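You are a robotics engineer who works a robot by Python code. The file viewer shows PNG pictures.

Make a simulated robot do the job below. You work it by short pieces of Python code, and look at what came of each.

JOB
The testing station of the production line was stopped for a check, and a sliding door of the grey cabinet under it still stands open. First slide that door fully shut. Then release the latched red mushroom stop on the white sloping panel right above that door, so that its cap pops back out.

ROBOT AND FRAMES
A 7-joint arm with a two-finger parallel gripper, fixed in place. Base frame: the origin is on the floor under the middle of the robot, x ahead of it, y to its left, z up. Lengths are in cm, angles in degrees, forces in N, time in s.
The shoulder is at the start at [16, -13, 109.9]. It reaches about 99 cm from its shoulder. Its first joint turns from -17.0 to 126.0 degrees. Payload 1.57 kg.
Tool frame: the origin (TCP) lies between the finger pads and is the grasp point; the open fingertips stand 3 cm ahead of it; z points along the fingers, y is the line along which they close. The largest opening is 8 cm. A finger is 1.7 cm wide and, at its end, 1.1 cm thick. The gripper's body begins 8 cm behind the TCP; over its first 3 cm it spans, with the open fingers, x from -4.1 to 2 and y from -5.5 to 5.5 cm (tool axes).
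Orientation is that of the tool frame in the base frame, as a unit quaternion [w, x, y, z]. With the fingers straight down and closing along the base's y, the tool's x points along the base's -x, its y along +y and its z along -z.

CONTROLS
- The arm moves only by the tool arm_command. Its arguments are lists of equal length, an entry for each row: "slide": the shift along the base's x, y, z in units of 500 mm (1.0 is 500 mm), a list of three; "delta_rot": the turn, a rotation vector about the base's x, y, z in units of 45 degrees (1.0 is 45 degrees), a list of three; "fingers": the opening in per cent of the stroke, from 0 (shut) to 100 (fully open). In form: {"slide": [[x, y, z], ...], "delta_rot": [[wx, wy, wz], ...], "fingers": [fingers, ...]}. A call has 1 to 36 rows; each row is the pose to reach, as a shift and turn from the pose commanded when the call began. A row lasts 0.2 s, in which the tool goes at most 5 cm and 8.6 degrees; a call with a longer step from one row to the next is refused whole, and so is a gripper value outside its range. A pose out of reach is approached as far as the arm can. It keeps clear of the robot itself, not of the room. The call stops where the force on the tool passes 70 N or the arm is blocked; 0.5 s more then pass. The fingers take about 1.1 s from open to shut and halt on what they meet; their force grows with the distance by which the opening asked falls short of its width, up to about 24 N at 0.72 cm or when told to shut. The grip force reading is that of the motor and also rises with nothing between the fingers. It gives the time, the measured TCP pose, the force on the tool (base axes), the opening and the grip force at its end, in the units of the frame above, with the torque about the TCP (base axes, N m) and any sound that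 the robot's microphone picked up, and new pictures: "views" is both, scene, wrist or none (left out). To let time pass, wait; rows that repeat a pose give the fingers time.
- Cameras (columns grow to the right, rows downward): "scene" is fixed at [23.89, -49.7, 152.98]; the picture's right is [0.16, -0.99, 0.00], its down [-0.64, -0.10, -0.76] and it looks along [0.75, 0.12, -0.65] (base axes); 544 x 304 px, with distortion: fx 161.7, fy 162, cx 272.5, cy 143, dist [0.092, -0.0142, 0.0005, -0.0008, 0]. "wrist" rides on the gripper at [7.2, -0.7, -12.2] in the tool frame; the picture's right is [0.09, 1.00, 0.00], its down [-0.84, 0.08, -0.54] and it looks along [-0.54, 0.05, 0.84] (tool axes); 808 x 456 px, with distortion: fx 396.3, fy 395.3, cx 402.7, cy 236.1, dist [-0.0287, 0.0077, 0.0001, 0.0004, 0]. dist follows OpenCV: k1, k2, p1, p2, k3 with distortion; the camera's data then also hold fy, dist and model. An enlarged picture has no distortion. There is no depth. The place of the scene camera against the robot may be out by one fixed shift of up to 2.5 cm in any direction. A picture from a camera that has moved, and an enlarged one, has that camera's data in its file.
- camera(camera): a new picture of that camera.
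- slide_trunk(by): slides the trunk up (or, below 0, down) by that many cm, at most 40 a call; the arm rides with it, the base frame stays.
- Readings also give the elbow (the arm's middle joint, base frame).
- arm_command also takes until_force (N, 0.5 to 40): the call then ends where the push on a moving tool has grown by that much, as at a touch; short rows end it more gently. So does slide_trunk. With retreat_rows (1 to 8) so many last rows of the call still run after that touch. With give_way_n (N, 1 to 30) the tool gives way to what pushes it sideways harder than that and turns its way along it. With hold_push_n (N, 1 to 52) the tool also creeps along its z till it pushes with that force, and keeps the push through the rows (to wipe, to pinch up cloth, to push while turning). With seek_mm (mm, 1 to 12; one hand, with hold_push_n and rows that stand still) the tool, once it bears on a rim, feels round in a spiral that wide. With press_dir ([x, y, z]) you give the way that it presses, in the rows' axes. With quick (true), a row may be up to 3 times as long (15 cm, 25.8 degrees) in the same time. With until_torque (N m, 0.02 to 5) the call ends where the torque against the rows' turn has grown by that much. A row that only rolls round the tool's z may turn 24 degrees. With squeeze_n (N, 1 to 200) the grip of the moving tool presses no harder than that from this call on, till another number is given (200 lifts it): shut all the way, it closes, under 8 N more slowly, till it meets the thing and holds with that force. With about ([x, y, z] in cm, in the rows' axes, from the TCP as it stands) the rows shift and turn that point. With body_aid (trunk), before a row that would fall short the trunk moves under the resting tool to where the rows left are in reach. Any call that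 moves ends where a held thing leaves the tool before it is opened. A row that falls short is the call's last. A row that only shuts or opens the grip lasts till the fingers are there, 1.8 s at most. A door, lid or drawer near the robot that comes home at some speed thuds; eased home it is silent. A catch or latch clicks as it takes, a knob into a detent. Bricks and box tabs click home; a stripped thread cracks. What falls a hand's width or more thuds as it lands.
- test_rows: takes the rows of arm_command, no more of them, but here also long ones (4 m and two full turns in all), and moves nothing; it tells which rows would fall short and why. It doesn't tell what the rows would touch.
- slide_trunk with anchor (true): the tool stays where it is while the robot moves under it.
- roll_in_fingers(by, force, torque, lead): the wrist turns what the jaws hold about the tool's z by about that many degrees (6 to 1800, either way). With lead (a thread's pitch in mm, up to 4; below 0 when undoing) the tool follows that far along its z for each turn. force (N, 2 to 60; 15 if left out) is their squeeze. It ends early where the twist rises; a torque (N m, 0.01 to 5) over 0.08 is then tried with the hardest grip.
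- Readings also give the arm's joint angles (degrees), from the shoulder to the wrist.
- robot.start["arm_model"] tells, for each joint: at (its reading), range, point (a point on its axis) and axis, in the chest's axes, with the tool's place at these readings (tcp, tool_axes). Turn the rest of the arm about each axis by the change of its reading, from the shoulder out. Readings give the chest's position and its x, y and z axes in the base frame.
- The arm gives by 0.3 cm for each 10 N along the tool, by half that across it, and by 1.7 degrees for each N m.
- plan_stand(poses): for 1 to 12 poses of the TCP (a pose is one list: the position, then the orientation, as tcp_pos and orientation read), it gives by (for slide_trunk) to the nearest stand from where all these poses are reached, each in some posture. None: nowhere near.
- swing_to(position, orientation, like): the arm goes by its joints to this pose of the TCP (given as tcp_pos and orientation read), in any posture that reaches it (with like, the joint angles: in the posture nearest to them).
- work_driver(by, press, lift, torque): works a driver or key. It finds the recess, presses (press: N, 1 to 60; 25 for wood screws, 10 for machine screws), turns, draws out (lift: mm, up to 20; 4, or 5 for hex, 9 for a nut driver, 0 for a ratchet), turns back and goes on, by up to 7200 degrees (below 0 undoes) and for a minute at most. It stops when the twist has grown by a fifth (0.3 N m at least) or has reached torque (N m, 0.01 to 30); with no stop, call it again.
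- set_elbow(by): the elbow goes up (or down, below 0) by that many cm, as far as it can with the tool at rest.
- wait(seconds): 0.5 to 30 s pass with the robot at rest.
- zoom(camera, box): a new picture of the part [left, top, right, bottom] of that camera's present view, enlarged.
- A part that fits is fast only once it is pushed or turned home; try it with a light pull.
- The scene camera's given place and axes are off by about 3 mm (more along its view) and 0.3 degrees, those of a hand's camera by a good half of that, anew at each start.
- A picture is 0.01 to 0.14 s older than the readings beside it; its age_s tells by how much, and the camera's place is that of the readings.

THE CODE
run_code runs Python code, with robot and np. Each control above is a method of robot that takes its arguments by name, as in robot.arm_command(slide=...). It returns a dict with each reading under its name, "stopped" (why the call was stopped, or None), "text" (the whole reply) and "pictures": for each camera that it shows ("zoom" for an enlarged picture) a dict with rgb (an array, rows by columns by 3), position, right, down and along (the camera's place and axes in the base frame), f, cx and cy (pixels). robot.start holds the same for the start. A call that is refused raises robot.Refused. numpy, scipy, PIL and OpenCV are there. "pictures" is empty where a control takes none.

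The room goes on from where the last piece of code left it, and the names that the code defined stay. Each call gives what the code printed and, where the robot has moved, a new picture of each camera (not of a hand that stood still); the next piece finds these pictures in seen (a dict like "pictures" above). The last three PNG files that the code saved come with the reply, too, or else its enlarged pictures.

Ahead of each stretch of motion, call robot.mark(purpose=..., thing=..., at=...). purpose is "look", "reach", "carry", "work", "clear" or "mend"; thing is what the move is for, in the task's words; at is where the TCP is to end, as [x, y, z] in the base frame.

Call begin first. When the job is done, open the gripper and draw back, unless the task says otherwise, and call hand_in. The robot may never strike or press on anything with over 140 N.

Request:
begin()

```text
The code runs in /workdir/runs/start0.
t: 0.0
tcp_pos: [51.2, 2.91, 135.19]
orientation: [-0.001, 0.001, 1.0, -0.001]
contact_force: [0.5, -0.2, -0.6]
torque: [0.01, 0.01, -0.03]
gripper_width: 8.0
grip_force: 0.0
joint angles: [0.0, -0.7, 24.0, 85.0, 0.3, 95.7, 24.1]
elbow: [19.38, -11.21, 150.31]
trunk travel left (down, up): [-67.4, 11.6]
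chest position: [16.08, 0.07, 109.84]
chest axes: [[1.0, -0.0004, -0.0004], [0.0004, 1.0, -0.0003], [0.0004, 0.0003, 1.0]]
at 0 s; pictures: scene, wrist
```

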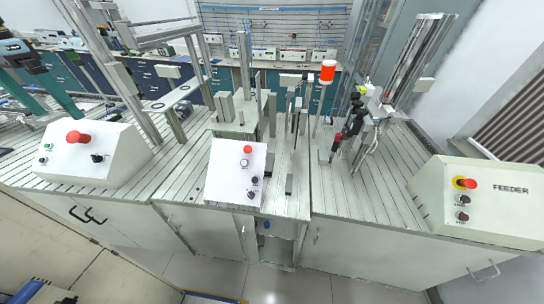

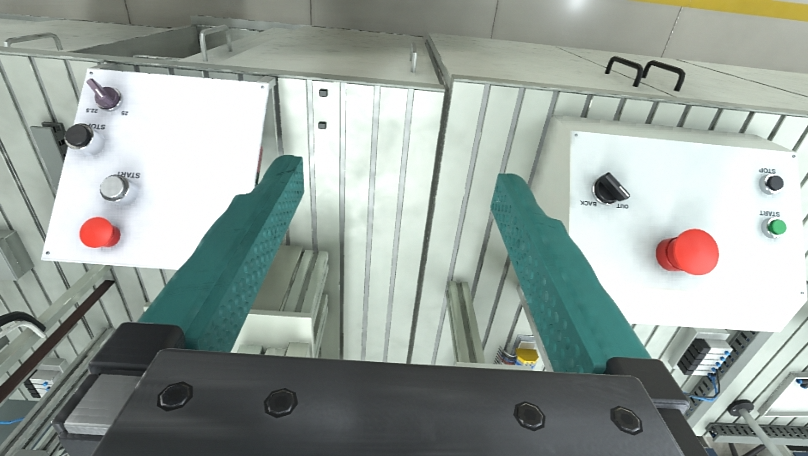

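```python
import pprint
print({k:v for k,v in robot.start.items() if k not in('pictures',)})
for k,v in robot.start['pictures'].items():
    print(k,{a:b for a,b in v.items() if a!='rgb'})
z1=robot.zoom(camera='scene',box=[150,180,330,290])
z2=robot.zoom(camera='scene',box=[195,130,285,215])
z3=robot.zoom(camera='wrist',box=[0,0,300,170])
for z in (z1,z2,z3):
    print({a:(b if a!='rgb' else b.shape) for a,b in z['pictures']['zoom'].items()})
```

```text
{'stopped': None, 'text': 't: 0.0\ntcp_pos: [51.2, 2.91, 135.19]\norientation: [-0.001, 0.001, 1.0, -0.001]\ncontact_force: [0.5, -0.2, -0.6]\ntorque: [0.01, 0.01, -0.03]\ngripper_width: 8.0\ngrip_force: 0.0\njoint angles: [0.0, -0.7, 24.0, 85.0, 0.3, 95.7, 24.1]\nelbow: [19.38, -11.21, 150.31]\ntrunk travel left (down, up): [-67.4, 11.6]\nchest position: [16.08, 0.07, 109.84]\nchest axes: [[1.0, -0.0004, -0.0004], [0.0004, 1.0, -0.0003], [0.0004, 0.0003, 1.0]]', 't': 0.0, 'tcp_pos': [51.2, 2.91, 135.19], 'orientation': [-0.001, 0.001, 1.0, -0.001], 'contact_force': [0.5, -0.2, -0.6], 'torque': [0.01, 0.01, -0.03], 'gripper_width': 8.0, 'grip_force': 0.0, 'joint angles': [0.0, -0.7, 24.0, 85.0, 0.3, 95.7, 24.1], 'elbow': [19.38, -11.21, 150.31], 'trunk travel left (down, up)': [-67.4, 11.6], 'chest position': [16.08, 0.07, 109.84], 'chest axes': [[1.0, -0.0004, -0.0004], [0.0004, 1.0, -0.0003], [0.0004, 0.0003, 1.0]], 'arm_model': {'at': [-0.01, -0.72, 24.05, 84.98, 0.28, 95.68, 24.13], 'range': [[-15.0, 124.0], [-18.0, 155.0], [-147.0, 147.0], [2.0, 147.0], [-164.0, 164.0], [-115.0, 115.0], [-172.0, 172.0]], 'point': [[-0.04, -13.03, -9.96], [-0.04, -13.03, 0.04], [-0.2, -13.04, 12.12], [3.0, -11.46, 40.36], [13.02, -6.96, 45.39], [35.09, 2.91, 47.8], [35.09, 2.91, 40.8]], 'axis': [[0.0004, 0.0003, -1.0], [-0.0002, 1.0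, 0.0003], [-0.013, -0.0003, 0.9999], [-0.4076, 0.9132, -0.005], [0.9084, 0.406, 0.0995], [-0.408, 0.913, -0.0001], [0.0004, 0.0, -1.0]], 'slides': [False, False, False, False, False, False, False], 'tcp': [35.1, 2.91, 25.3], 'tool_axes': [[-1.0, 0.0009, -0.0004], [0.0009, 1.0, 0.0], [0.0004, 0.0, -1.0]]}}
scene {'position': array([ 23.89, -49.7 , 152.98]), 'right': array([ 0.1565, -0.9877,  0.    ]), 'down': array([-0.6376, -0.101 , -0.7637]), 'along': array([ 0.7543,  0.1195, -0.6456]), 'f': 161.7, 'cx': 272.5, 'cy': 143.0, 'fy': 162.0, 'dist': array([ 0.092 , -0.0142,  0.0005, -0.0008,  0.    ]), 'model': 'radial', 'age_s': 0.015}
wrist {'position': array([ 44.01,   2.34, 147.35]), 'right': array([-0.0907,  0.9959, -0.0017]), 'down': array([0.8376, 0.0772, 0.5409]), 'along': array([ 0.5388,  0.0476, -0.8411]), 'f': 396.3, 'cx': 402.7, 'cy': 236.1, 'fy': 395.3, 'dist': array([-0.0287,  0.0077,  0.0001,  0.0004,  0.    ]), 'model': 'radial', 'age_s': 0.018}
{'position': array([ 23.89, -49.7 , 152.98]), 'right': array([ 0.1565, -0.9877,  0.    ]), 'down': array([-0.6376, -0.101 , -0.7637]), 'along': array([ 0.7543,  0.1195, -0.6456]), 'f': 483.2, 'cx': 361.6, 'cy': -105.2, 'age_s': 0.015, 'rgb': (307, 544, 3)}
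{'position': array([ 23.89, -49.7 , 152.98]), 'right': array([ 0.1565, -0.9877,  0.    ]), 'down': array([-0.6376, -0.101 , -0.7637]), 'along': array([ 0.7543,  0.1195, -0.6456]), 'f': 594.5, 'cx': 388.4, 'cy': 47.5, 'age_s': 0.015, 'rgb': (307, 544, 3)}
{'position': array([ 44.01,   2.34, 147.35]), 'right': array([-0.0907,  0.9959, -0.0017]), 'down': array([0.8376, 0.0772, 0.5409]), 'along': array([ 0.5388,  0.0476, -0.8411]), 'f': 1021.0, 'cx': 1069.8, 'cy': 626.4, 'age_s': 0.018, 'rgb': (455, 808, 3)}
at 0 s; pictures: 002_zoom.png, 003_zoom.png, 004_zoom.png
```

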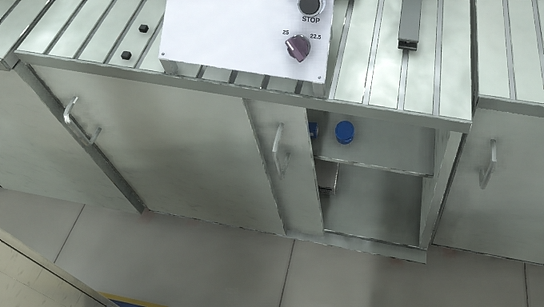

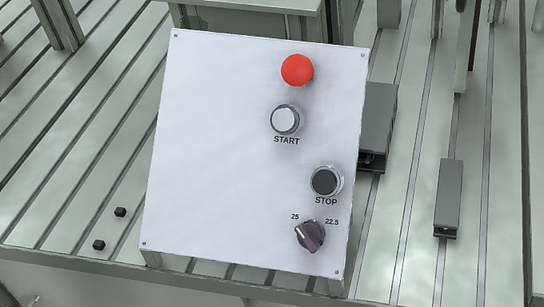

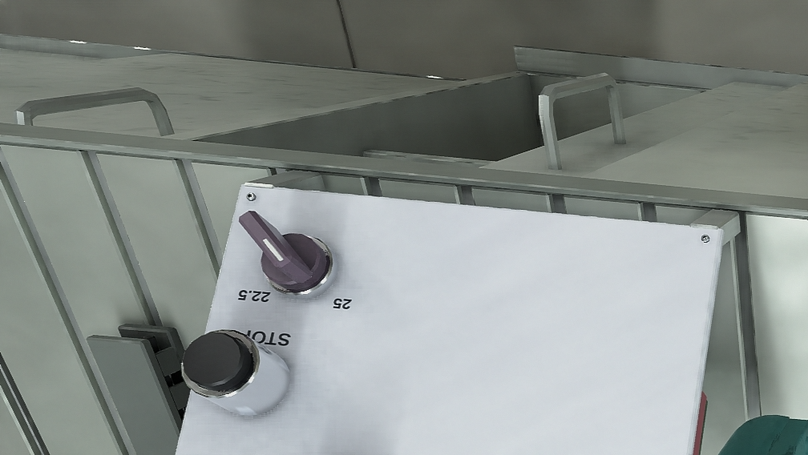

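```python
import cv2
from PIL import Image
def ray(p,u,v):
    if 'dist' in p and p['dist'] is not None:
        K=np.array([[p['f'],0,p['cx']],[0,p.get('fy',p['f']),p['cy']],[0,0,1]])
        x,y=cv2.undistortPoints(np.array([[[u,v]]],float),K,np.array(p['dist']))[0,0]
    else:
        x=(u-p['cx'])/p['f'];y=(v-p['cy'])/p.get('fy',p['f'])
    d=np.array(p['right'])*x+np.array(p['down'])*y+np.array(p['along'])
    return np.array(p['position'],float),d/np.linalg.norm(d)
def tri(*rs):
    A=np.zeros((3,3));b=np.zeros(3)
    for o,d in rs:
        M=np.eye(3)-np.outer(d,d);A+=M;b+=M@o
    X=np.linalg.solve(A,b)
    return X,[float(np.linalg.norm(np.cross(X-o,d))) for o,d in rs]
def proj(p,X):
    d=np.array(X,float)-p['position']
    x=d@p['right']/(d@p['along']);y=d@p['down']/(d@p['along'])
    if 'dist' in p:
        k1,k2,p1,p2,k3=p['dist'];r2=x*x+y*y
        s=1+k1*r2+k2*r2*r2+k3*r2**3
        x,y=x*s+2*p1*x*y+p2*(r2+2*x*x),y*s+p1*(r2+2*y*y)+2*p2*x*y
    return np.array([p['f']*x+p['cx'],p.get('fy',p['f'])*y+p['cy']])
def onplane(r,n,c):
    o,d=r;n=np.array(n,float);return o+d*((c-n@o)/(n@d))
def Z(cam,box): return robot.zoom(camera=cam,box=box)['pictures']['zoom']
def save(p,name,s=1,crop=None):
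    im=Image.fromarray(p['rgb'].astype(np.uint8))
    if crop: im=im.crop(crop)
    im=im.resize((int(im.width*s),int(im.height*s)),Image.LANCZOS);im.save(name)
S0=robot.start['pictures']['scene'];W0=robot.start['pictures']['wrist']
s1=z1['pictures']['zoom'];s2=z2['pictures']['zoom'];w1=z3['pictures']['zoom']
s3=Z('scene',[225,205,315,256]);w2=Z('wrist',[150,5,285,81]);w3=Z('wrist',[20,130,290,282])
save(s3,'a.png',2);save(w2,'b.png');save(w3,'c.png')
```

```text
at 0 s; pictures: a.png, b.png, c.png
```

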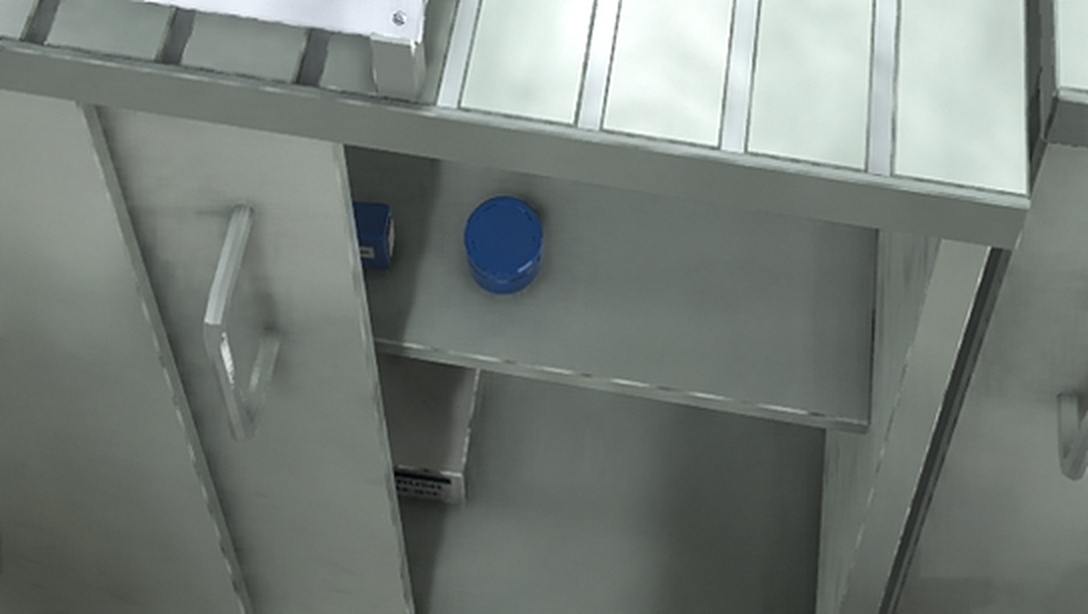

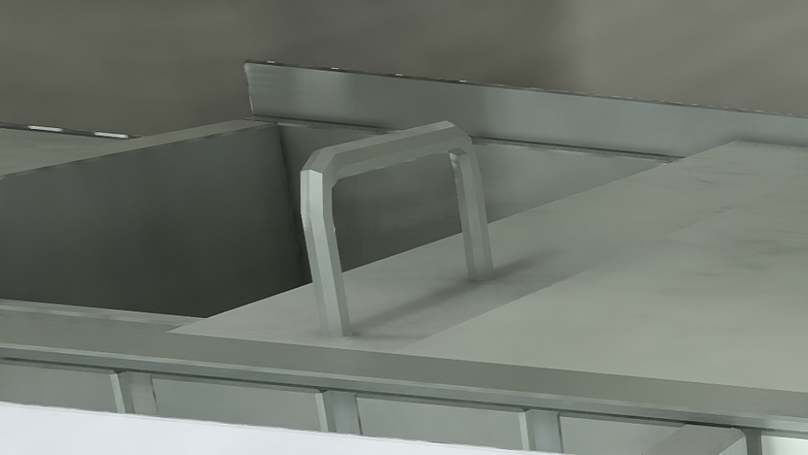

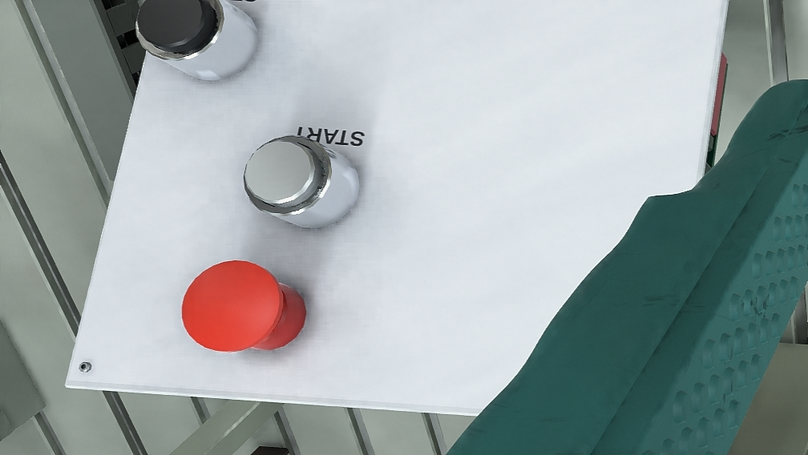

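```python
np.set_printoptions(precision=2,suppress=True)
P={}
for n,a,b in [('scrFR',ray(s2,338,272),ray(w1,251,197)),('scrFL',ray(s2,144,243),ray(w1,706,239)),('scrBR',ray(s2,362,55.5),ray(w3,85,367)),
 ('red',ray(s2,297,70),ray(w3,231,306)),('start',ray(s2,284,119),ray(w3,279,171)),('stop',ray(s2,324,181),ray(w1,214,359)),
 ('footT',ray(s3,121.5,105),ray(w2,335,334)),('footB',ray(s3,135,169),ray(w2,481,277)),('cornT',ray(s3,106.5,161),ray(w2,316,168)),('cornB',ray(s3,121,216),ray(w2,452,130)),
 ('baseR',ray(s1,426,263),ray(w1,515,47))]:
    P[n],e=tri(a,b);print(n,P[n],e)
n=np.cross(P['scrFR']-P['scrFL'],P['scrBR']-P['scrFR']);n/=np.linalg.norm(n);print(n, np.degrees(np.arccos(n[2])))
print((P['red']-P['scrFR'])@n,(P['start']-P['scrFR'])@n)
print(onplane(ray(s2,175,35),n,n@P['scrFR']))
w4=Z('wrist',[260,10,480,134]);s4=Z('scene',[140,180,230,231]);s5=Z('scene',[190,50,350,170])
save(w4,'a.png');save(s4,'b.png',2);save(s5,'c.png',2)
```

```text
scrFR [ 57.39 -38.82  91.05] [0.30525450841639595, 0.3052545084163832]
scrFL [ 57.4  -15.69  90.97] [0.27660125072849967, 0.27660125072850356]
scrBR [ 75.11 -38.61 108.09] [0.44205160905100016, 0.442051609051004]
red [ 71.66 -31.78 107.88] [0.39338755154541055, 0.3933875515454133]
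start [ 67.49 -31.05 104.  ] [0.32875592867865466, 0.3287559286786373]
stop [ 62.83 -36.49  99.91] [0.29043821196222946, 0.29043821196222736]
footT [ 58.03 -31.13  73.02] [0.3390580896413035, 0.33905808964129414]
footB [ 57.93 -31.11  61.16] [0.4102518519113243, 0.41025185191130686]
cornT [ 53.7  -31.09  72.69] [0.1911968068292515, 0.19119680682926224]
cornB [ 53.55 -31.12  62.17] [0.1834106451538177, 0.18341064515382804]
baseR [ 56.83 -59.85  14.33] [0.2713204876769741, 0.27132048767697864]
[-0.69  0.    0.72] 43.873850070944194
2.266155713666661 2.3565210607087024
[ 74.93 -15.55 107.83]
at 0 s; pictures: a.png, b.png, c.png
```

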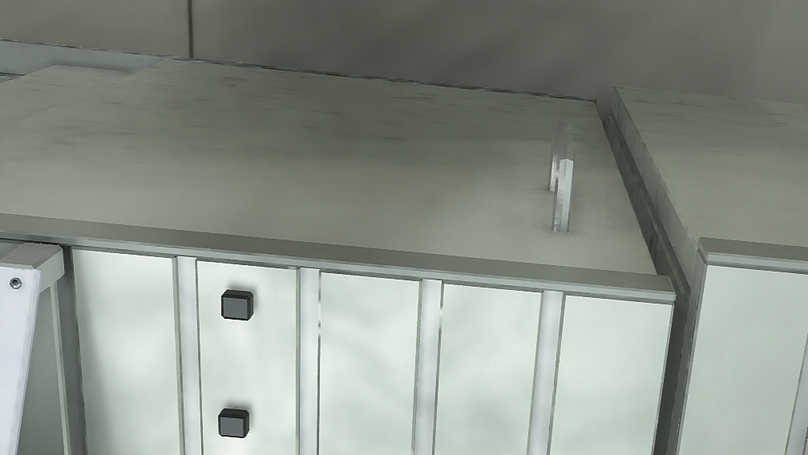

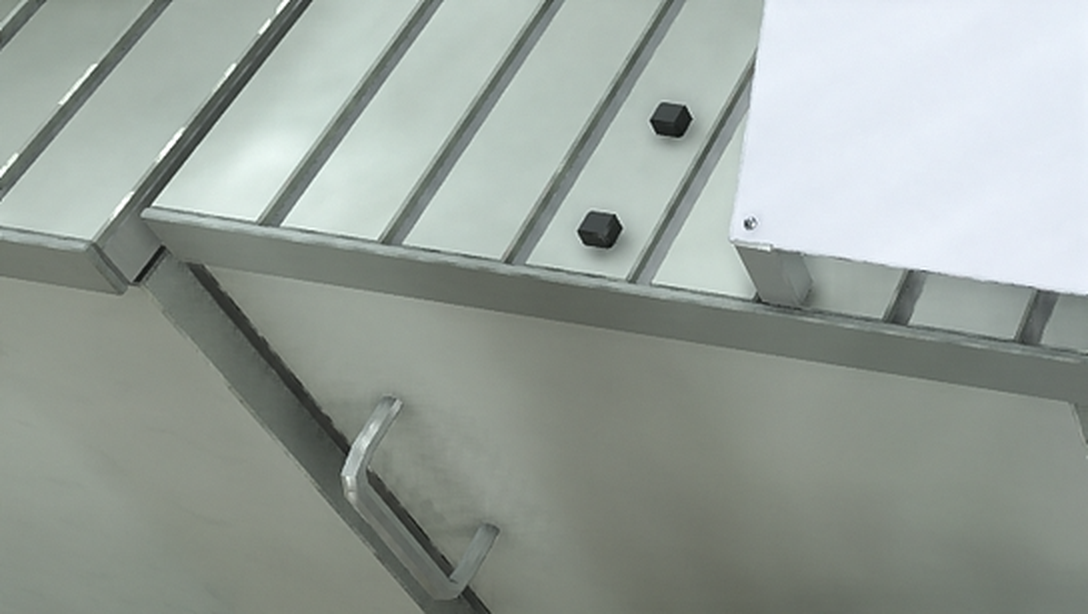

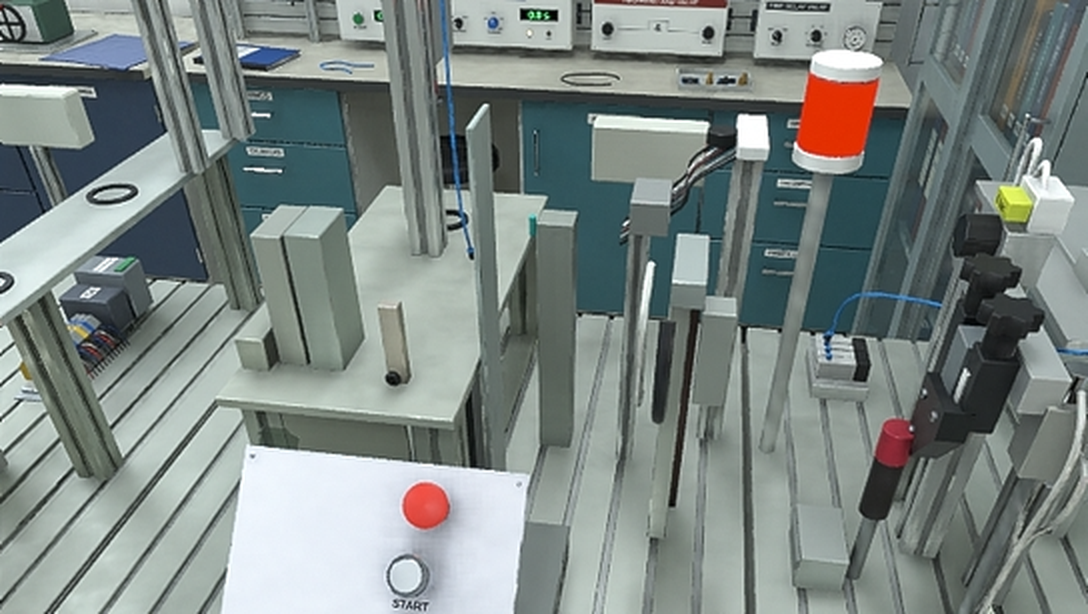

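```python
from scipy.spatial.transform import Rotation as R
for n_,a,b in [('tableL',ray(s4,73,105),ray(w4,676,296)),('LfootT',ray(s4,197,202),ray(w4,561,230)),('LfootB',ray(s4,245,265),ray(w4,555,189)),('nut1',ray(s4,299,111),ray(w4,236,308)),
 ('NfootT',ray(s1,494,142),ray(w1,25,125))]:
    P[n_],e=tri(a,b);print(n_,P[n_],e)
print('door edge',onplane(ray(s3,172,73),[1,0,0],58),onplane(ray(s3,207,305),[1,0,0],58))
print('left door edge',onplane(ray(s3,39,51),[1,0,0],56.3),onplane(ray(s3,48,53),[1,0,0],58))
print('jamb',onplane(ray(s3,470,121),[1,0,0],57),onplane(ray(s3,420,305),[1,0,0],57),onplane(ray(s3,495,124),[1,0,0],57))
print('tableR',onplane(ray(s3,514,99),[0,0,1],P['tableL'][2]))
def Rq(q): return R.from_quat([q[1],q[2],q[3],q[0]])
def qR(r):
    q=r.as_quat();return [q[3],q[0],q[1],q[2]]
def tilt(a,roll=0): # a: degrees from straight down toward +x
    return R.from_euler('y',-a,degrees=True)*Rq([0,0,1,0])*R.from_euler('z',roll,degrees=True)
print(tilt(45).as_matrix())
for a in (45,55,65,80):
    print(a,robot.plan_stand(poses=[[53.7,-31,67]+qR(tilt(a)),[53.7,-55,67]+qR(tilt(a)),[45,-31,73]+qR(tilt(a)),[45,-55,73]+qR(tilt(a)),[71.6,-31.8,107.9]+qR(tilt(44)),[61.6,-31.8,117.9]+qR(tilt(44))])['text'])
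    print(a,robot.plan_stand(poses=[[53.7,-31,67]+qR(tilt(a)),[53.7,-55,67]+qR(tilt(a)),[45,-31,73]+qR(tilt(a)),[45,-55,73]+qR(tilt(a))])['text'])
```

```text
tableL [56.7   9.77 86.21] [0.12936379322984293, 0.12936379322983743]
LfootT [56.93  5.35 72.37] [0.22348278781289546, 0.22348278781289155]
LfootB [56.82  5.24 60.88] [0.23216641191864087, 0.23216641191863838]
nut1 [58.47 -8.09 87.29] [0.23661514664696667, 0.2366151466469561]
NfootT [ 59.12 -64.91  74.17] [0.5609156130236893, 0.5609156130236761]
door edge [ 58.   -35.57  79.14] [ 58.   -35.46  25.76]
left door edge [ 56.3  -26.36  82.97] [ 58.   -25.84  79.21]
jamb [ 57.   -57.59  81.17] [ 57.   -57.49  41.47] [ 57.   -59.31  81.31]
tableR [ 56.59 -59.91  86.21]
[[-0.71  0.    0.71]
 [ 0.    1.    0.  ]
 [-0.71  0.   -0.71]]
45 by: 0.0
45 by: 0.0
55 by: 0.0
55 by: 0.0
65 by: 0.0
65 by: 0.0
80 by: 0.0
80 by: 0.0
at 0 s; pictures: scene, wrist
```

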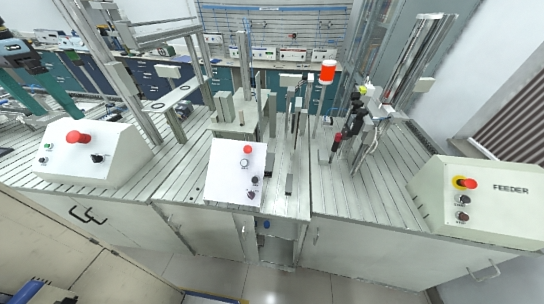

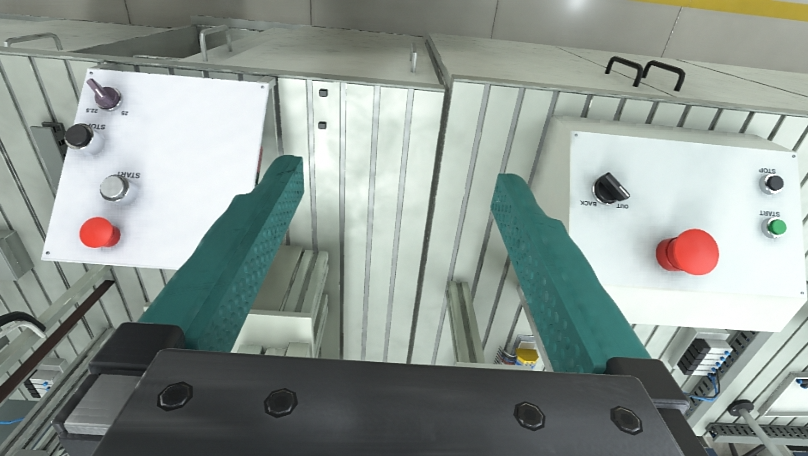

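```python
AM=robot.start['arm_model']
def fk(q,chest=(16.08,0.07,109.84)):
    Rm=np.eye(3);t=np.zeros(3);pts=[]
    for i in range(7):
        p=np.array(AM['point'][i]);a=np.array(AM['axis'][i])
        pts.append(Rm@p+t+chest)
        Ri=R.from_rotvec(a/np.linalg.norm(a)*np.radians(q[i]-AM['at'][i])).as_matrix()
        t=t+Rm@(p-Ri@p);Rm=Rm@Ri
    return Rm@np.array(AM['tcp'])+t+chest,Rm@np.array(AM['tool_axes']).T,pts
cur={'p':np.array(robot.start['tcp_pos']),'R':Rq(robot.start['orientation']),'f':100}
def rows(poses):
    return dict(slide=[list(map(float,(np.array(p)-cur['p'])/50)) for p,r,f in poses],
      delta_rot=[list(map(float,(r*cur['R'].inv()).as_rotvec(degrees=True)/45)) for p,r,f in poses],fingers=[float(f) for p,r,f in poses])
def line(p0,r0,f0,p1,r1,f1,N,ease=True):
    out=[];dv=(r1*r0.inv()).as_rotvec()
    for i in range(1,N+1):
        s=i/N
        if ease:s=0.35*s+0.65*(3*s*s-2*s**3)
        out.append((np.array(p0)+(np.array(p1)-np.array(p0))*s,R.from_rotvec(dv*s)*r0,f0+(f1-f0)*s))
    return out
for a in (45,55,65):
    zt=tilt(a).apply([0,0,1]);g=np.array([53.6,-31.1,67.5]);pre=g-11*zt
    ps=line(cur['p'],cur['R'],100,pre,tilt(a),60,20)+line(pre,tilt(a),60,g,tilt(a),60,4)+line(g,tilt(a),0,g+[0,-25,0],tilt(a),0,8)+line(g+[0,-25,0],tilt(a),60,pre+[0,-25,0],tilt(a),60,3)
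    print(a,robot.test_rows(**rows(ps)))
```

```text
45 {'stopped': None, 'text': 'would fall short: row 10, 11, 12, 13, 14, 15, 16, 17, 18, 19, 20, 21, 22, 23, 24, 25, 26, 27, 28, 29, 30, 31, 32, 33, 34, 35 (row 10: joint 4 at its end (1 is at the shoulder); short by 0.9 cm and 1.0 degrees; another posture of the arm reaches the last pose; with body_aid the robot looks for a place from which the rows are in reach)', 'would fall short': 'row 10, 11, 12, 13, 14, 15, 16, 17, 18, 19, 20, 21, 22, 23, 24, 25, 26, 27, 28, 29, 30, 31, 32, 33, 34, 35 (row 10: joint 4 at its end (1 is at the shoulder); short by 0.9 cm and 1.0 degrees; another posture of the arm reaches the last pose; with body_aid the robot looks for a place from which the rows are in reach)', 'pictures': {}}
55 {'stopped': None, 'text': 'would fall short: row 10, 11, 12, 13, 14, 15, 16, 17, 18, 19, 20, 21, 22, 23, 24, 25, 26, 27, 28, 29, 30, 31, 32, 33, 34, 35 (row 10: joint 4 at its end (1 is at the shoulder); short by 4.0 cm and 3.0 degrees; another posture of the arm reaches the last pose; with body_aid the robot looks for a place from which the rows are in reach)', 'would fall short': 'row 10, 11, 12, 13, 14, 15, 16, 17, 18, 19, 20, 21, 22, 23, 24, 25, 26, 27, 28, 29, 30, 31, 32, 33, 34, 35 (row 10: joint 4 at its end (1 is at the shoulder); short by 4.0 cm and 3.0 degrees; another posture of the arm reaches the last pose; with body_aid the robot looks for a place from which the rows are in reach)', 'pictures': {}}
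65 {'stopped': None, 'text': 'would fall short: row 9, 10, 11, 12, 13, 14, 15, 16, 17, 18, 19, 20, 21, 22, 23, 24, 25, 26, 27, 28, 29, 30, 31, 32, 33, 34, 35 (row 9: joint 2, 4 at its end (1 is at the shoulder); short by 1.8 cm and 2.0 degrees; another posture of the arm reaches the last pose; with body_aid the robot looks for a place from which the rows are in reach)', 'would fall short': 'row 9, 10, 11, 12, 13, 14, 15, 16, 17, 18, 19, 20, 21, 22, 23, 24, 25, 26, 27, 28, 29, 30, 31, 32, 33, 34, 35 (row 9: joint 2, 4 at its end (1 is at the shoulder); short by 1.8 cm and 2.0 degrees; another posture of the arm reaches the last pose; with body_aid the robot looks for a place from which the rows are in reach)', 'pictures': {}}
at 0 s; pictures: scene, wrist
```

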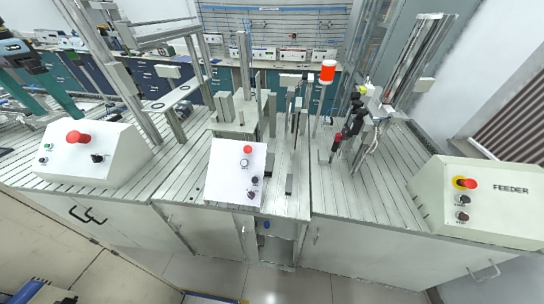

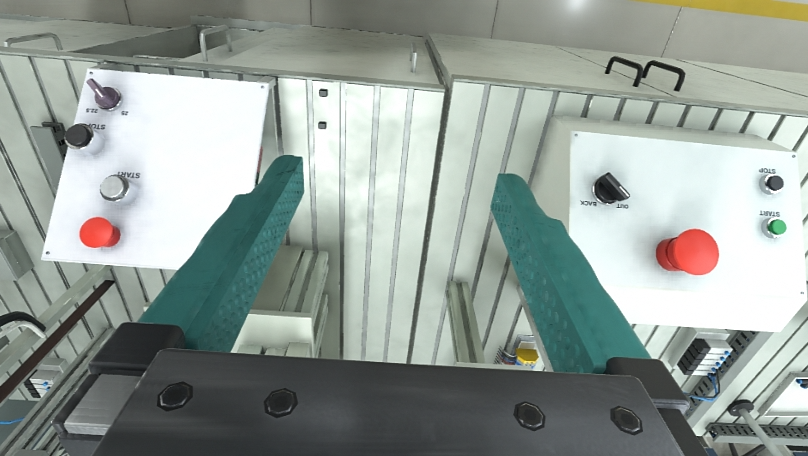

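```python
from scipy.optimize import least_squares
lo=np.array(AM['range'])[:,0];hi=np.array(AM['range'])[:,1]
for q4 in (100,120,130,140,147):
    t,Rm,pts=fk([0,0,0,q4,0,0,0]);print(q4,np.linalg.norm(pts[5]-pts[1]))
def ik(p,r,q0,cz,w=0.02):
    q0=np.clip(np.array(q0,float),lo+.1,hi-.1)
    def f(q):
        t,Rm,_=fk(q,(16.08,0.07,cz))
        return np.r_[t-p,(R.from_matrix(Rm)*r.inv()).as_rotvec(degrees=True)*0.5,w*(q-q0)]
    s=least_squares(f,q0,bounds=(lo,hi))
    return s.x,np.linalg.norm(s.fun[:6])
def sim(ps,q,cz,show=3):
    for i,(p,r,f) in enumerate(ps):
        q,e=ik(p,r,q,cz)
        if i%show==show-1 or i==len(ps)-1:
            pts=fk(q,(16.08,0.07,cz))[2];print(i+1,p,q.round(0),'e%.2f'%e,'elb',pts[3].round(0),pts[4].round(0),'wr',pts[5].round(0))
    return q
for a,dz in ((45,-40),(35,-40),(35,-30)):
    print('tilt',a,'dz',dz)
    zt=tilt(a).apply([0,0,1]);g=np.array([53.6,-31.1,67.5]);pre=g-10*zt
    p0=cur['p']+[0,0,dz]
    ps=line(p0,cur['R'],100,pre,tilt(a),60,15)+line(pre,tilt(a),60,g,tilt(a),60,3)+line(g,tilt(a),0,g+[0,-24,0],tilt(a),0,6)+line(g+[0,-24,0],tilt(a),60,pre+[0,-24,0],tilt(a),60,3)
    sim(ps,robot.start['joint angles'],109.84+dz)
```

```text
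100 54.9460120399268
120 44.93690850770363
130 39.41345555416878
140 33.60525079915436
147 29.398481805136267
tilt 45 dz -40
3 [50.56 -1.77 92.35] [ 3. -8. 19. 97.  1. 85. 16.] e0.01 elb [ 14. -12. 110.] [ 25.  -8. 114.] wr [ 48.  -2. 115.]
6 [49.48 -9.63 87.59] [  4. -18.   8. 114.   1.  67.   4.] e0.07 elb [  7. -12. 109.] [ 19. -11. 112.] wr [ 43. -10. 109.]
9 [ 48.25 -18.56  82.18] [ 14. -18.  -1. 126.   9.  48. -19.] e3.47 elb [  8. -11. 109.] [ 19. -14. 110.] wr [ 42. -20. 102.]
12 [ 47.17 -26.42  77.41] [ 37. -18.  -1. 139.  42.  37. -69.] e2.00 elb [  9.  -8. 109.] [ 18. -15. 107.] wr [ 35. -28.  94.]
15 [ 46.53 -31.1   74.57] [ 40. -16.  -9. 144.  61.  35. -96.] e0.03 elb [ 10.  -9. 110.] [ 18. -17. 106.] wr [ 31. -31.  91.]
18 [ 53.6 -31.1  67.5] [  35.    0.   -5.  144.   93.   27. -124.] e0.06 elb [ 19. -16. 110.] [ 27. -22. 103.] wr [ 38. -31.  83.]
21 [ 53.6 -43.1  67.5] [  43.   11.  -13.  130.   79.   38. -120.] e0.02 elb [ 24. -21. 109.] [ 30. -30. 102.] wr [ 38. -43.  83.]
24 [ 53.6 -55.1  67.5] [  49.   23.  -16.  112.   71.   49. -115.] e0.01 elb [ 28. -28. 105.] [ 32. -39. 100.] wr [ 38. -55.  83.]
27 [ 46.53 -55.1   74.57] [  53.   14.  -21.  112.   61.   57. -109.] e0.01 elb [ 23. -25. 108.] [ 26. -36. 105.] wr [ 31. -55.  90.]
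tilt 35 dz -40
3 [50.74 -1.77 92.51] [ 3. -7. 19. 96.  1. 87. 16.] e0.01 elb [ 15. -12. 110.] [ 26.  -8. 114.] wr [ 49.  -2. 115.]
6 [49.97 -9.63 88.  ] [  6. -15.  10. 111.   2.  71.   3.] e0.01 elb [  9. -12. 110.] [ 21. -11. 112.] wr [ 45. -10. 110.]
9 [ 49.09 -18.56  82.88] [ 12. -18.  -1. 123.   5.  55. -15.] e1.24 elb [  7. -11. 109.] [ 19. -14. 110.] wr [ 42. -19. 104.]
12 [ 48.32 -26.42  78.37] [ 28. -18.  -4. 133.  22.  41. -45.] e0.33 elb [  8.  -9. 109.] [ 18. -15. 108.] wr [ 37. -27.  98.]
15 [ 47.86 -31.1   75.69] [ 24. -15. -16. 136.  33.  35. -64.] e0.02 elb [  9. -11. 110.] [ 19. -19. 107.] wr [ 35. -31.  94.]
18 [ 53.6 -31.1  67.5] [ 19.   0. -17. 138.  60.  23. -89.] e0.07 elb [ 19. -15. 110.] [ 28. -22. 104.] wr [ 41. -31.  86.]
21 [ 53.6 -43.1  67.5] [ 30.  11. -23. 125.  60.  37. -99.] e0.02 elb [ 25. -20. 109.] [ 31. -29. 103.] wr [ 41. -43.  86.]
24 [ 53.6 -55.1  67.5] [  39.   24.  -26.  108.   59.   49. -102.] e0.01 elb [ 30. -27. 105.] [ 35. -37. 101.] wr [ 41. -55.  86.]
27 [ 47.86 -55.1   75.69] [ 40.  15. -30. 106.  49.  58. -95.] e0.01 elb [ 25. -23. 108.] [ 29. -35. 106.] wr [ 35. -55.  94.]
tilt 35 dz -30
3 [ 50.74  -1.77 101.13] [ 3. -7. 19. 98.  1. 84. 16.] e0.01 elb [ 15. -12. 120.] [ 26.  -8. 124.] wr [ 49.  -2. 124.]
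6 [49.97 -9.63 94.31] [  6. -15.  10. 117.   2.  65.   3.] e0.02 elb [  9. -12. 120.] [ 21. -11. 121.] wr [ 45. -10. 116.]
9 [ 49.09 -18.56  86.57] [  8. -18.  -4. 134.   5.  43. -15.] e0.02 elb [  7. -12. 119.] [ 19. -14. 118.] wr [ 41. -19. 107.]
12 [ 48.32 -26.42  79.75] [ -0. -14. -28. 143.  20.  23. -45.] e0.08 elb [ 10. -15. 120.] [ 20. -20. 115.] wr [ 37. -26.  99.]
15 [ 47.86 -31.1   75.69] [-15.  -7. -56. 146.  59.  20. -95.] e0.17 elb [ 15. -17. 120.] [ 23. -23. 113.] wr [ 35. -31.  94.]
18 [ 53.6 -31.1  67.5] [  -9.   22.  -51.  144.  105.   37. -133.] e0.03 elb [ 34. -13. 116.] [ 38. -20. 108.] wr [ 41. -31.  86.]
21 [ 53.6 -43.1  67.5] [   8.   32.  -51.  130.   92.   50. -128.] e0.02 elb [ 39. -19. 113.] [ 41. -28. 105.] wr [ 41. -43.  86.]
24 [ 53.6 -55.1  67.5] [  22.   42.  -51.  112.   86.   60. -123.] e0.01 elb [ 42. -27. 108.] [ 43. -37. 102.] wr [ 41. -55.  86.]
27 [ 47.86 -55.1   75.69] [  21.   32.  -59.  114.   74.   65. -118.] e0.01 elb [ 37. -24. 113.] [ 37. -36. 109.] wr [ 35. -55.  94.]
at 0 s; pictures: none, as the robot has not moved
```

```python
robot.mark(purpose='reach',thing='handle of the open sliding door',at=[53.6,-31.1,67.5])
r=robot.slide_trunk(by=-40);print(r['text'])
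cur['p']=np.array(r['tcp_pos']);cur['R']=Rq(r['orientation'])
for a in (35,38,42):
    zt=tilt(a).apply([0,0,1]);g=np.array([53.6,-31.1,67.5]);pre=g-9*zt
    ps=line(cur['p'],cur['R'],100,pre,tilt(a),60,14)+line(pre,tilt(a),60,g,tilt(a),60,4)+line(g,tilt(a),0,g+[0,-25,0],tilt(a),0,8)+line(g+[0,-25,0],tilt(a),60,pre+[0,-25,0],tilt(a),60,3)
    print(a,robot.test_rows(**rows(ps))['text'])
```

```text
t: 5.3
tcp_pos: [51.16, 2.89, 95.15]
orientation: [-0.001, 0.001, 1.0, -0.001]
contact_force: [0.4, 0.8, -0.1]
torque: [0.0, 0.02, 0.07]
gripper_width: 8.0
grip_force: 0.1
joint angles: [4.3, -0.7, 28.3, 84.8, 0.3, 95.9, 24.1]
elbow: [18.9, -11.43, 110.24]
trunk travel left (down, up): [-27.4, 51.6]
chest position: [15.98, 0.04, 69.91]
chest axes: [[1.0, 0.0, -0.0004], [0.0, 1.0, -0.0003], [0.0004, 0.0003, 1.0]]
35 would fall short: row 8, 9, 10, 11, 12, 13, 14 (row 8: joint 2 at its end (1 is at the shoulder); short by 3.7 cm and 3.0 degrees; another posture of the arm reaches the last pose; with body_aid the robot looks for a place from which the rows are in reach)
38 would fall short: row 7, 8, 9, 10, 11, 12, 13, 14, 15, 16 (row 7: joint 2 at its end (1 is at the shoulder); short by 1.8 cm and 2.0 degrees; another posture of the arm reaches the last pose; with body_aid the robot looks for a place from which the rows are in reach)
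42 would fall short: row 7, 8, 9, 10, 11, 12, 13, 14, 15, 16, 17 (row 7: joint 2 at its end (1 is at the shoulder); short by 3.7 cm and 4.0 degrees; another posture of the arm reaches the last pose; with body_aid the robot looks for a place from which the rows are in reach)
at 5 s; pictures: scene, wrist
```

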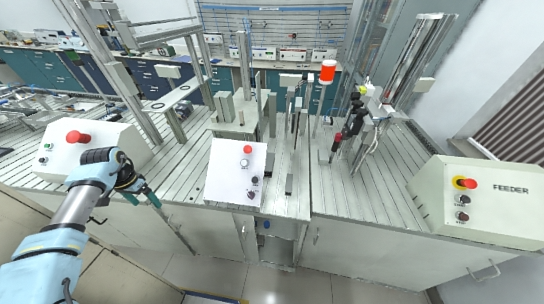

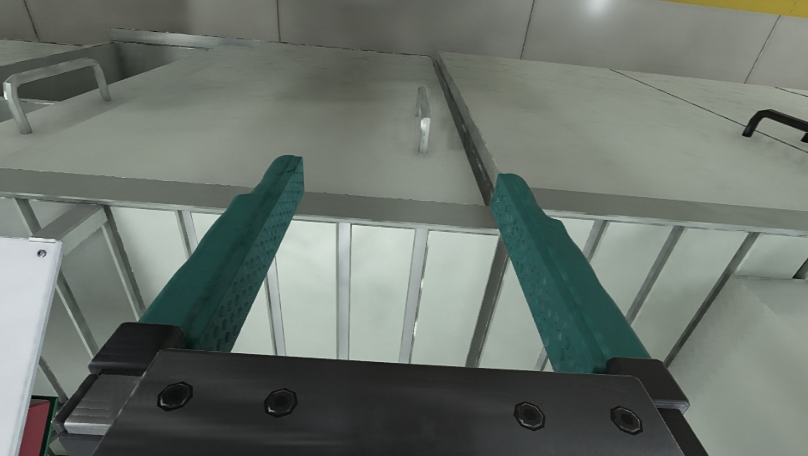

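```python
W1=seen['wrist'];S1=seen['scene']
w5=Z('wrist',[0,45,170,141]);save(w5,'a.png')
print(tri(ray(W1,42,253.5),ray(w1,706,239)),tri(ray(W1,42,253.5),ray(s2,144,243)))
def path(p0,r0,f0,p1,r1,f1,N,gx=1,gy=1,gz=1,gr=1):
    out=[];dv=(r1*r0.inv()).as_rotvec()
    def sh(s,g): return s**g if g>=1 else 1-(1-s)**(1/g)
    for i in range(1,N+1):
        s=i/N;s=0.35*s+0.65*(3*s*s-2*s**3)
        out.append((np.array(p0)+(np.array(p1)-np.array(p0))*[sh(s,gx),sh(s,gy),sh(s,gz)],R.from_rotvec(dv*sh(s,gr))*r0,f0+(f1-f0)*s))
    return out
for a in (35,40):
  for gz,gr,gx in ((1,2,1),(0.7,1.5,1),(0.6,2,1),(0.5,1.5,1)):
    zt=tilt(a).apply([0,0,1]);g=np.array([53.6,-31.1,67.5]);pre=np.array([47.5,-31.1,71])
    ps=path(cur['p'],cur['R'],100,pre,tilt(a),60,15,gz=gz,gr=gr,gx=gx)+line(pre,tilt(a),60,g,tilt(a),60,4)+line(g,tilt(a),0,g+[0,-25,0],tilt(a),0,8)+line(g+[0,-25,0],tilt(a),60,pre+[0,-25,0],tilt(a),60,3)
    print(a,gz,gr,gx,robot.test_rows(**rows(ps))['text'][:200])
```

```text
(array([ 57.81, -15.93,  90.52]), [0.036745684655833125, 0.03674568465584563]) (array([ 57.37, -15.5 ,  90.83]), [0.1702667466634605, 0.17026674666349806])
35 1 2 1 every row is in reach
35 0.7 1.5 1 every row is in reach
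35 0.6 2 1 every row is in reach
35 0.5 1.5 1 every row is in reach
40 1 2 1 every row is in reach
40 0.7 1.5 1 every row is in reach
40 0.6 2 1 every row is in reach
40 0.5 1.5 1 every row is in reach
at 5 s; pictures: scene, wrist, a.png
```

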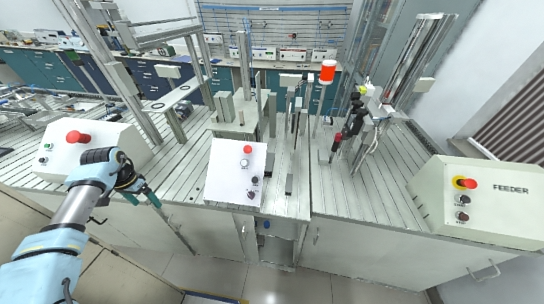

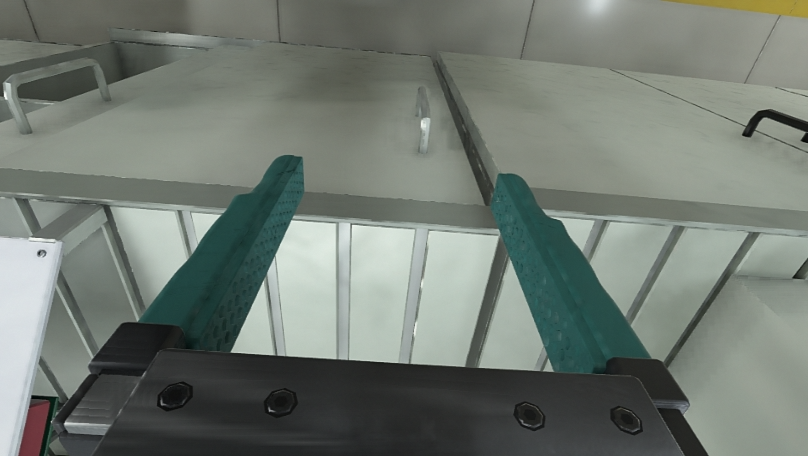

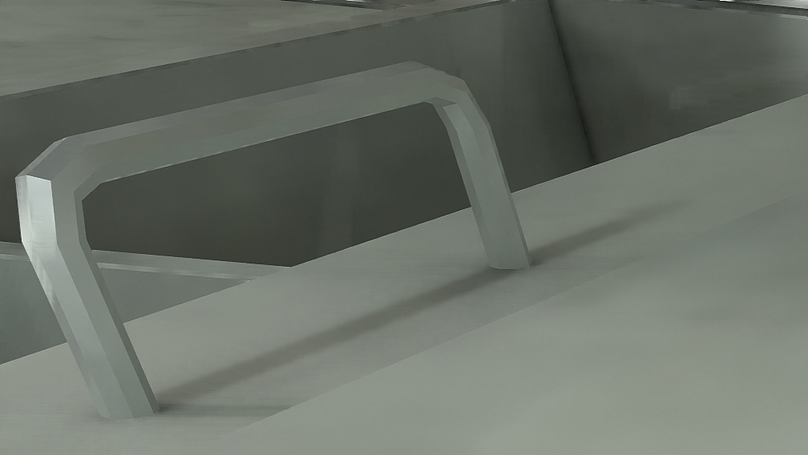

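```python
print(tri(ray(w5,128,412),ray(w2,335,334)),tri(ray(w5,128,412),ray(s3,121.5,105)))
def go(ps,**k):
    r=robot.arm_command(**rows(ps),**k);print(r['text'])
    if r['stopped'] or any(x in k for x in('give_way_n','hold_push_n')):
        cur['p']=np.array(r['tcp_pos']);cur['R']=Rq(r['orientation'])
    else:
        cur['p']=np.array(ps[-1][0]);cur['R']=ps[-1][1]
    cur['f']=ps[-1][2]
    return r
pre=np.array([47.5,-31.1,72])
ps=path(cur['p'],cur['R'],100,pre,tilt(40),55,15,gz=0.8,gr=1.8,gx=0.8)
t=robot.test_rows(**rows(ps))['text'];print(t)
if t.startswith('every'): r=go(ps)
```

```text
(array([ 58.64, -31.78,  71.86]), [0.06927604418358918, 0.0692760441835883]) (array([ 58.12, -30.94,  72.61]), [0.25165762980301914, 0.2516576298030112])
every row is in reach
t: 8.6
tcp_pos: [47.5, -31.11, 72.07]
orientation: [0.341, -0.001, 0.94, 0.0]
contact_force: [0.1, 1.7, 0.6]
torque: [0.01, -0.03, -0.02]
gripper_width: 4.48
grip_force: 0.1
joint angles: [9.7, -14.3, -31.8, 143.5, 47.2, 25.6, -82.1]
elbow: [8.8, -13.93, 109.58]
joints allow a turn about the tool's z of: [270.0, -100.0]
trunk travel left (down, up): [-27.4, 51.6]
chest position: [15.97, 0.02, 69.92]
chest axes: [[1.0, 0.0, -0.0002], [0.0, 1.0, 0.0], [0.0002, 0.0, 1.0]]
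at 9 s; pictures: scene, wrist
```

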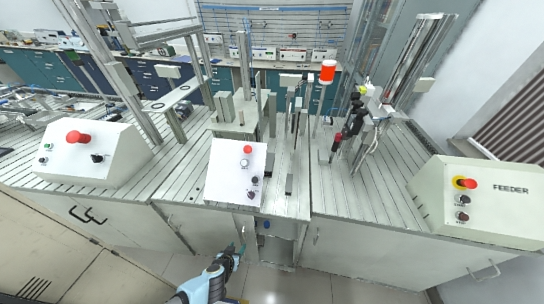

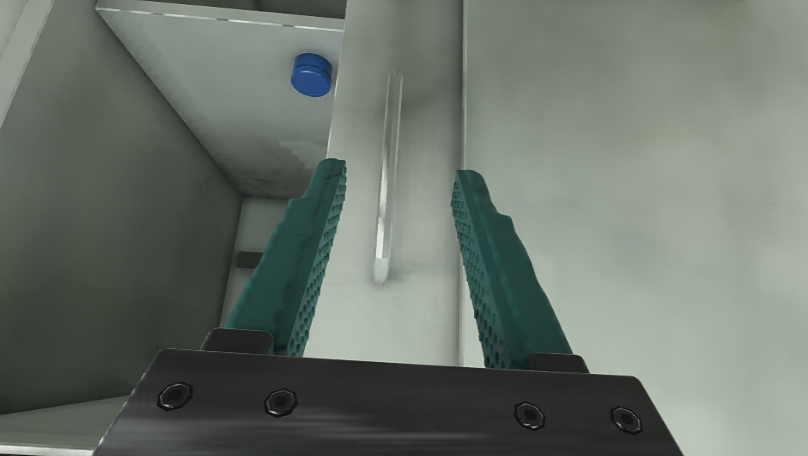

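```python
W2=seen['wrist'];print(W2['position'])
print('footT',tri(ray(w5,128,412),ray(W2,380,277)))
print('cornT',tri(ray(w5,55,180),ray(W2,382.5,262)))
print('cornB',tri(ray(w5,440,88),ray(W2,395,75)))
# bar: plane from w5 view
o,d1=ray(w5,100,155);_,d2=ray(w5,400,84);nn=np.cross(d1,d2)
for uv in((384,240),(389,160),(394,90)):print(onplane(ray(W2,*uv),nn,nn@o))
print('door edge',onplane(ray(W2,337,70),[1,0,0],58.4),'jamb',onplane(ray(W2,50,5),[1,0,0],58.4),onplane(ray(W2,2,125),[1,0,0],58.4))
```

```text
[ 34.16 -31.71  76.72]
footT (array([ 58.67, -31.66,  71.88]), [0.051611132663322165, 0.051611132663315074])
cornT (array([ 54.28, -31.46,  71.8 ]), [0.15160429613389062, 0.15160429613388834])
cornB (array([ 54.39, -31.77,  60.16]), [0.11686625438205409, 0.11686625438207017])
[ 54.09 -31.58  70.77]
[ 54.11 -31.65  66.07]
[ 54.11 -31.68  61.37]
door edge [ 58.4  -35.94  56.8 ] jamb [ 58.4  -57.65  53.3 ] [ 58.4  -57.42  63.59]
at 9 s; pictures: none, as the robot has not moved
```

```python
g=np.array([54.0,-31.65,66.5])
robot.mark(purpose='reach',thing='handle of the open sliding door',at=list(map(float,g)))
ps=path(cur['p'],cur['R'],55,g,tilt(40),40,6,gy=0.6)+[(g,tilt(40),0)]
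r=go(ps)
```

```text
t: 10.9
tcp_pos: [53.96, -31.56, 66.51]
orientation: [0.344, -0.002, 0.939, 0.001]
contact_force: [-0.3, 2.7, 0.2]
torque: [-0.03, 0.03, -0.01]
gripper_width: 0.9
grip_force: 24.3
joint angles: [0.7, 2.8, -38.6, 141.0, 83.2, 26.0, -113.6]
elbow: [20.93, -15.25, 109.92]
joints allow a turn about the tool's z of: [280.0, -60.0]
trunk travel left (down, up): [-27.4, 51.6]
chest position: [15.97, 0.03, 69.92]
chest axes: [[1.0, 0.0, -0.0003], [0.0, 1.0, -0.0001], [0.0003, 0.0001, 1.0]]
at 11 s; pictures: scene, wrist
```

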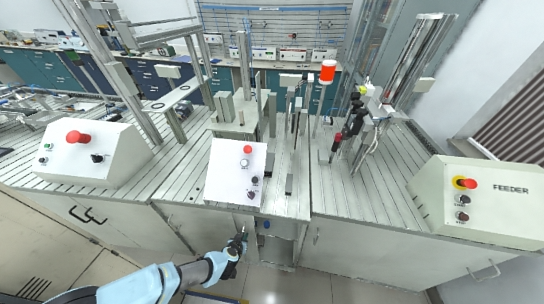

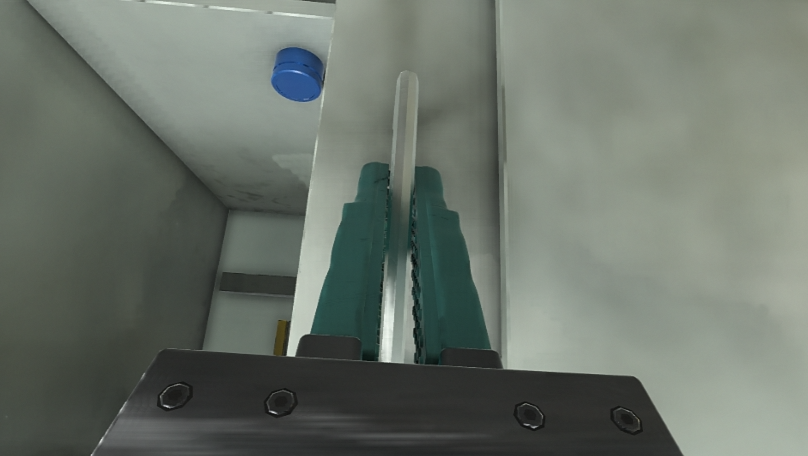

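```python
robot.mark(purpose='work',thing='sliding door of the grey cabinet',at=[54.0,-53.5,66.5])
ps=line(cur['p'],cur['R'],0,g+[0,-19.5,0],tilt(40),0,13)
r=go(ps)
if not r['stopped'] and np.linalg.norm(r['contact_force'])<30:
    ps=line(cur['p'],cur['R'],0,g+[0,-24.5,0],tilt(40),0,16,ease=False)
    r=go(ps,until_force=12)
```

```text
t: 13.9
tcp_pos: [54.1, -51.19, 66.48]
orientation: [0.345, -0.003, 0.939, 0.001]
contact_force: [-0.1, 4.2, 2.8]
torque: [-0.02, -0.02, 0.09]
gripper_width: 0.9
grip_force: 24.4
joint angles: [22.4, 25.2, -44.5, 116.3, 76.0, 54.0, -115.4]
elbow: [32.94, -22.91, 105.23]
joints allow a turn about the tool's z of: [290.0, -60.0]
trunk travel left (down, up): [-27.4, 51.6]
chest position: [15.97, 0.02, 69.95]
chest axes: [[1.0, 0.0, -0.0003], [0.0, 1.0, 0.0001], [0.0003, -0.0001, 1.0]]
t: 17.4
tcp_pos: [54.01, -55.95, 66.47]
orientation: [0.345, -0.003, 0.939, 0.001]
contact_force: [0.7, 3.7, 2.2]
torque: [-0.01, -0.06, 0.06]
gripper_width: 0.9
grip_force: 23.4
joint angles: [27.5, 30.9, -44.5, 108.3, 75.7, 59.4, -114.3]
elbow: [35.43, -26.49, 103.28]
joints allow a turn about the tool's z of: [280.0, -60.0]
trunk travel left (down, up): [-27.4, 51.6]
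chest position: [15.98, 0.01, 69.95]
chest axes: [[1.0, 0.0, -0.0004], [0.0, 1.0, 0.0001], [0.0004, -0.0001, 1.0]]
at 17 s; pictures: scene, wrist
```

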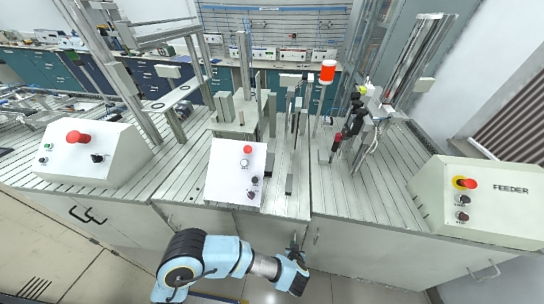

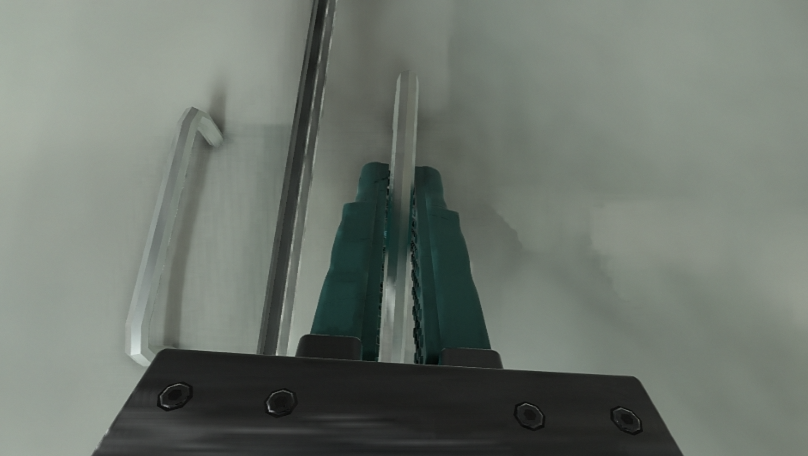

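```python
W3=seen['wrist']
w6=Z('wrist',[220,0,490,152]);save(w6,'a.png')
s6=Z('scene',[235,200,345,275]);save(s6,'b.png',2)
for uv in ((335,5),(328,5),(313,5),(290,330),(280,330),(262,330)):print(uv,onplane(ray(W3,*uv),[1,0,0],58.6),onplane(ray(W3,*uv),[1,0,0],60))
```

```text
(335, 5) [ 58.6  -60.44  52.04] [ 60.   -60.73  50.56]
(328, 5) [ 58.6  -60.84  52.1 ] [ 60.   -61.16  50.62]
(313, 5) [ 58.6  -61.68  52.21] [ 60.   -62.07  50.74]
(290, 330) [ 58.6  -60.37  70.34] [ 60.   -60.65  70.28]
(280, 330) [ 58.6  -60.8   70.37] [ 60.   -61.11  70.31]
(262, 330) [ 58.6  -61.57  70.43] [ 60.   -61.95  70.37]
at 17 s; pictures: a.png, b.png
```

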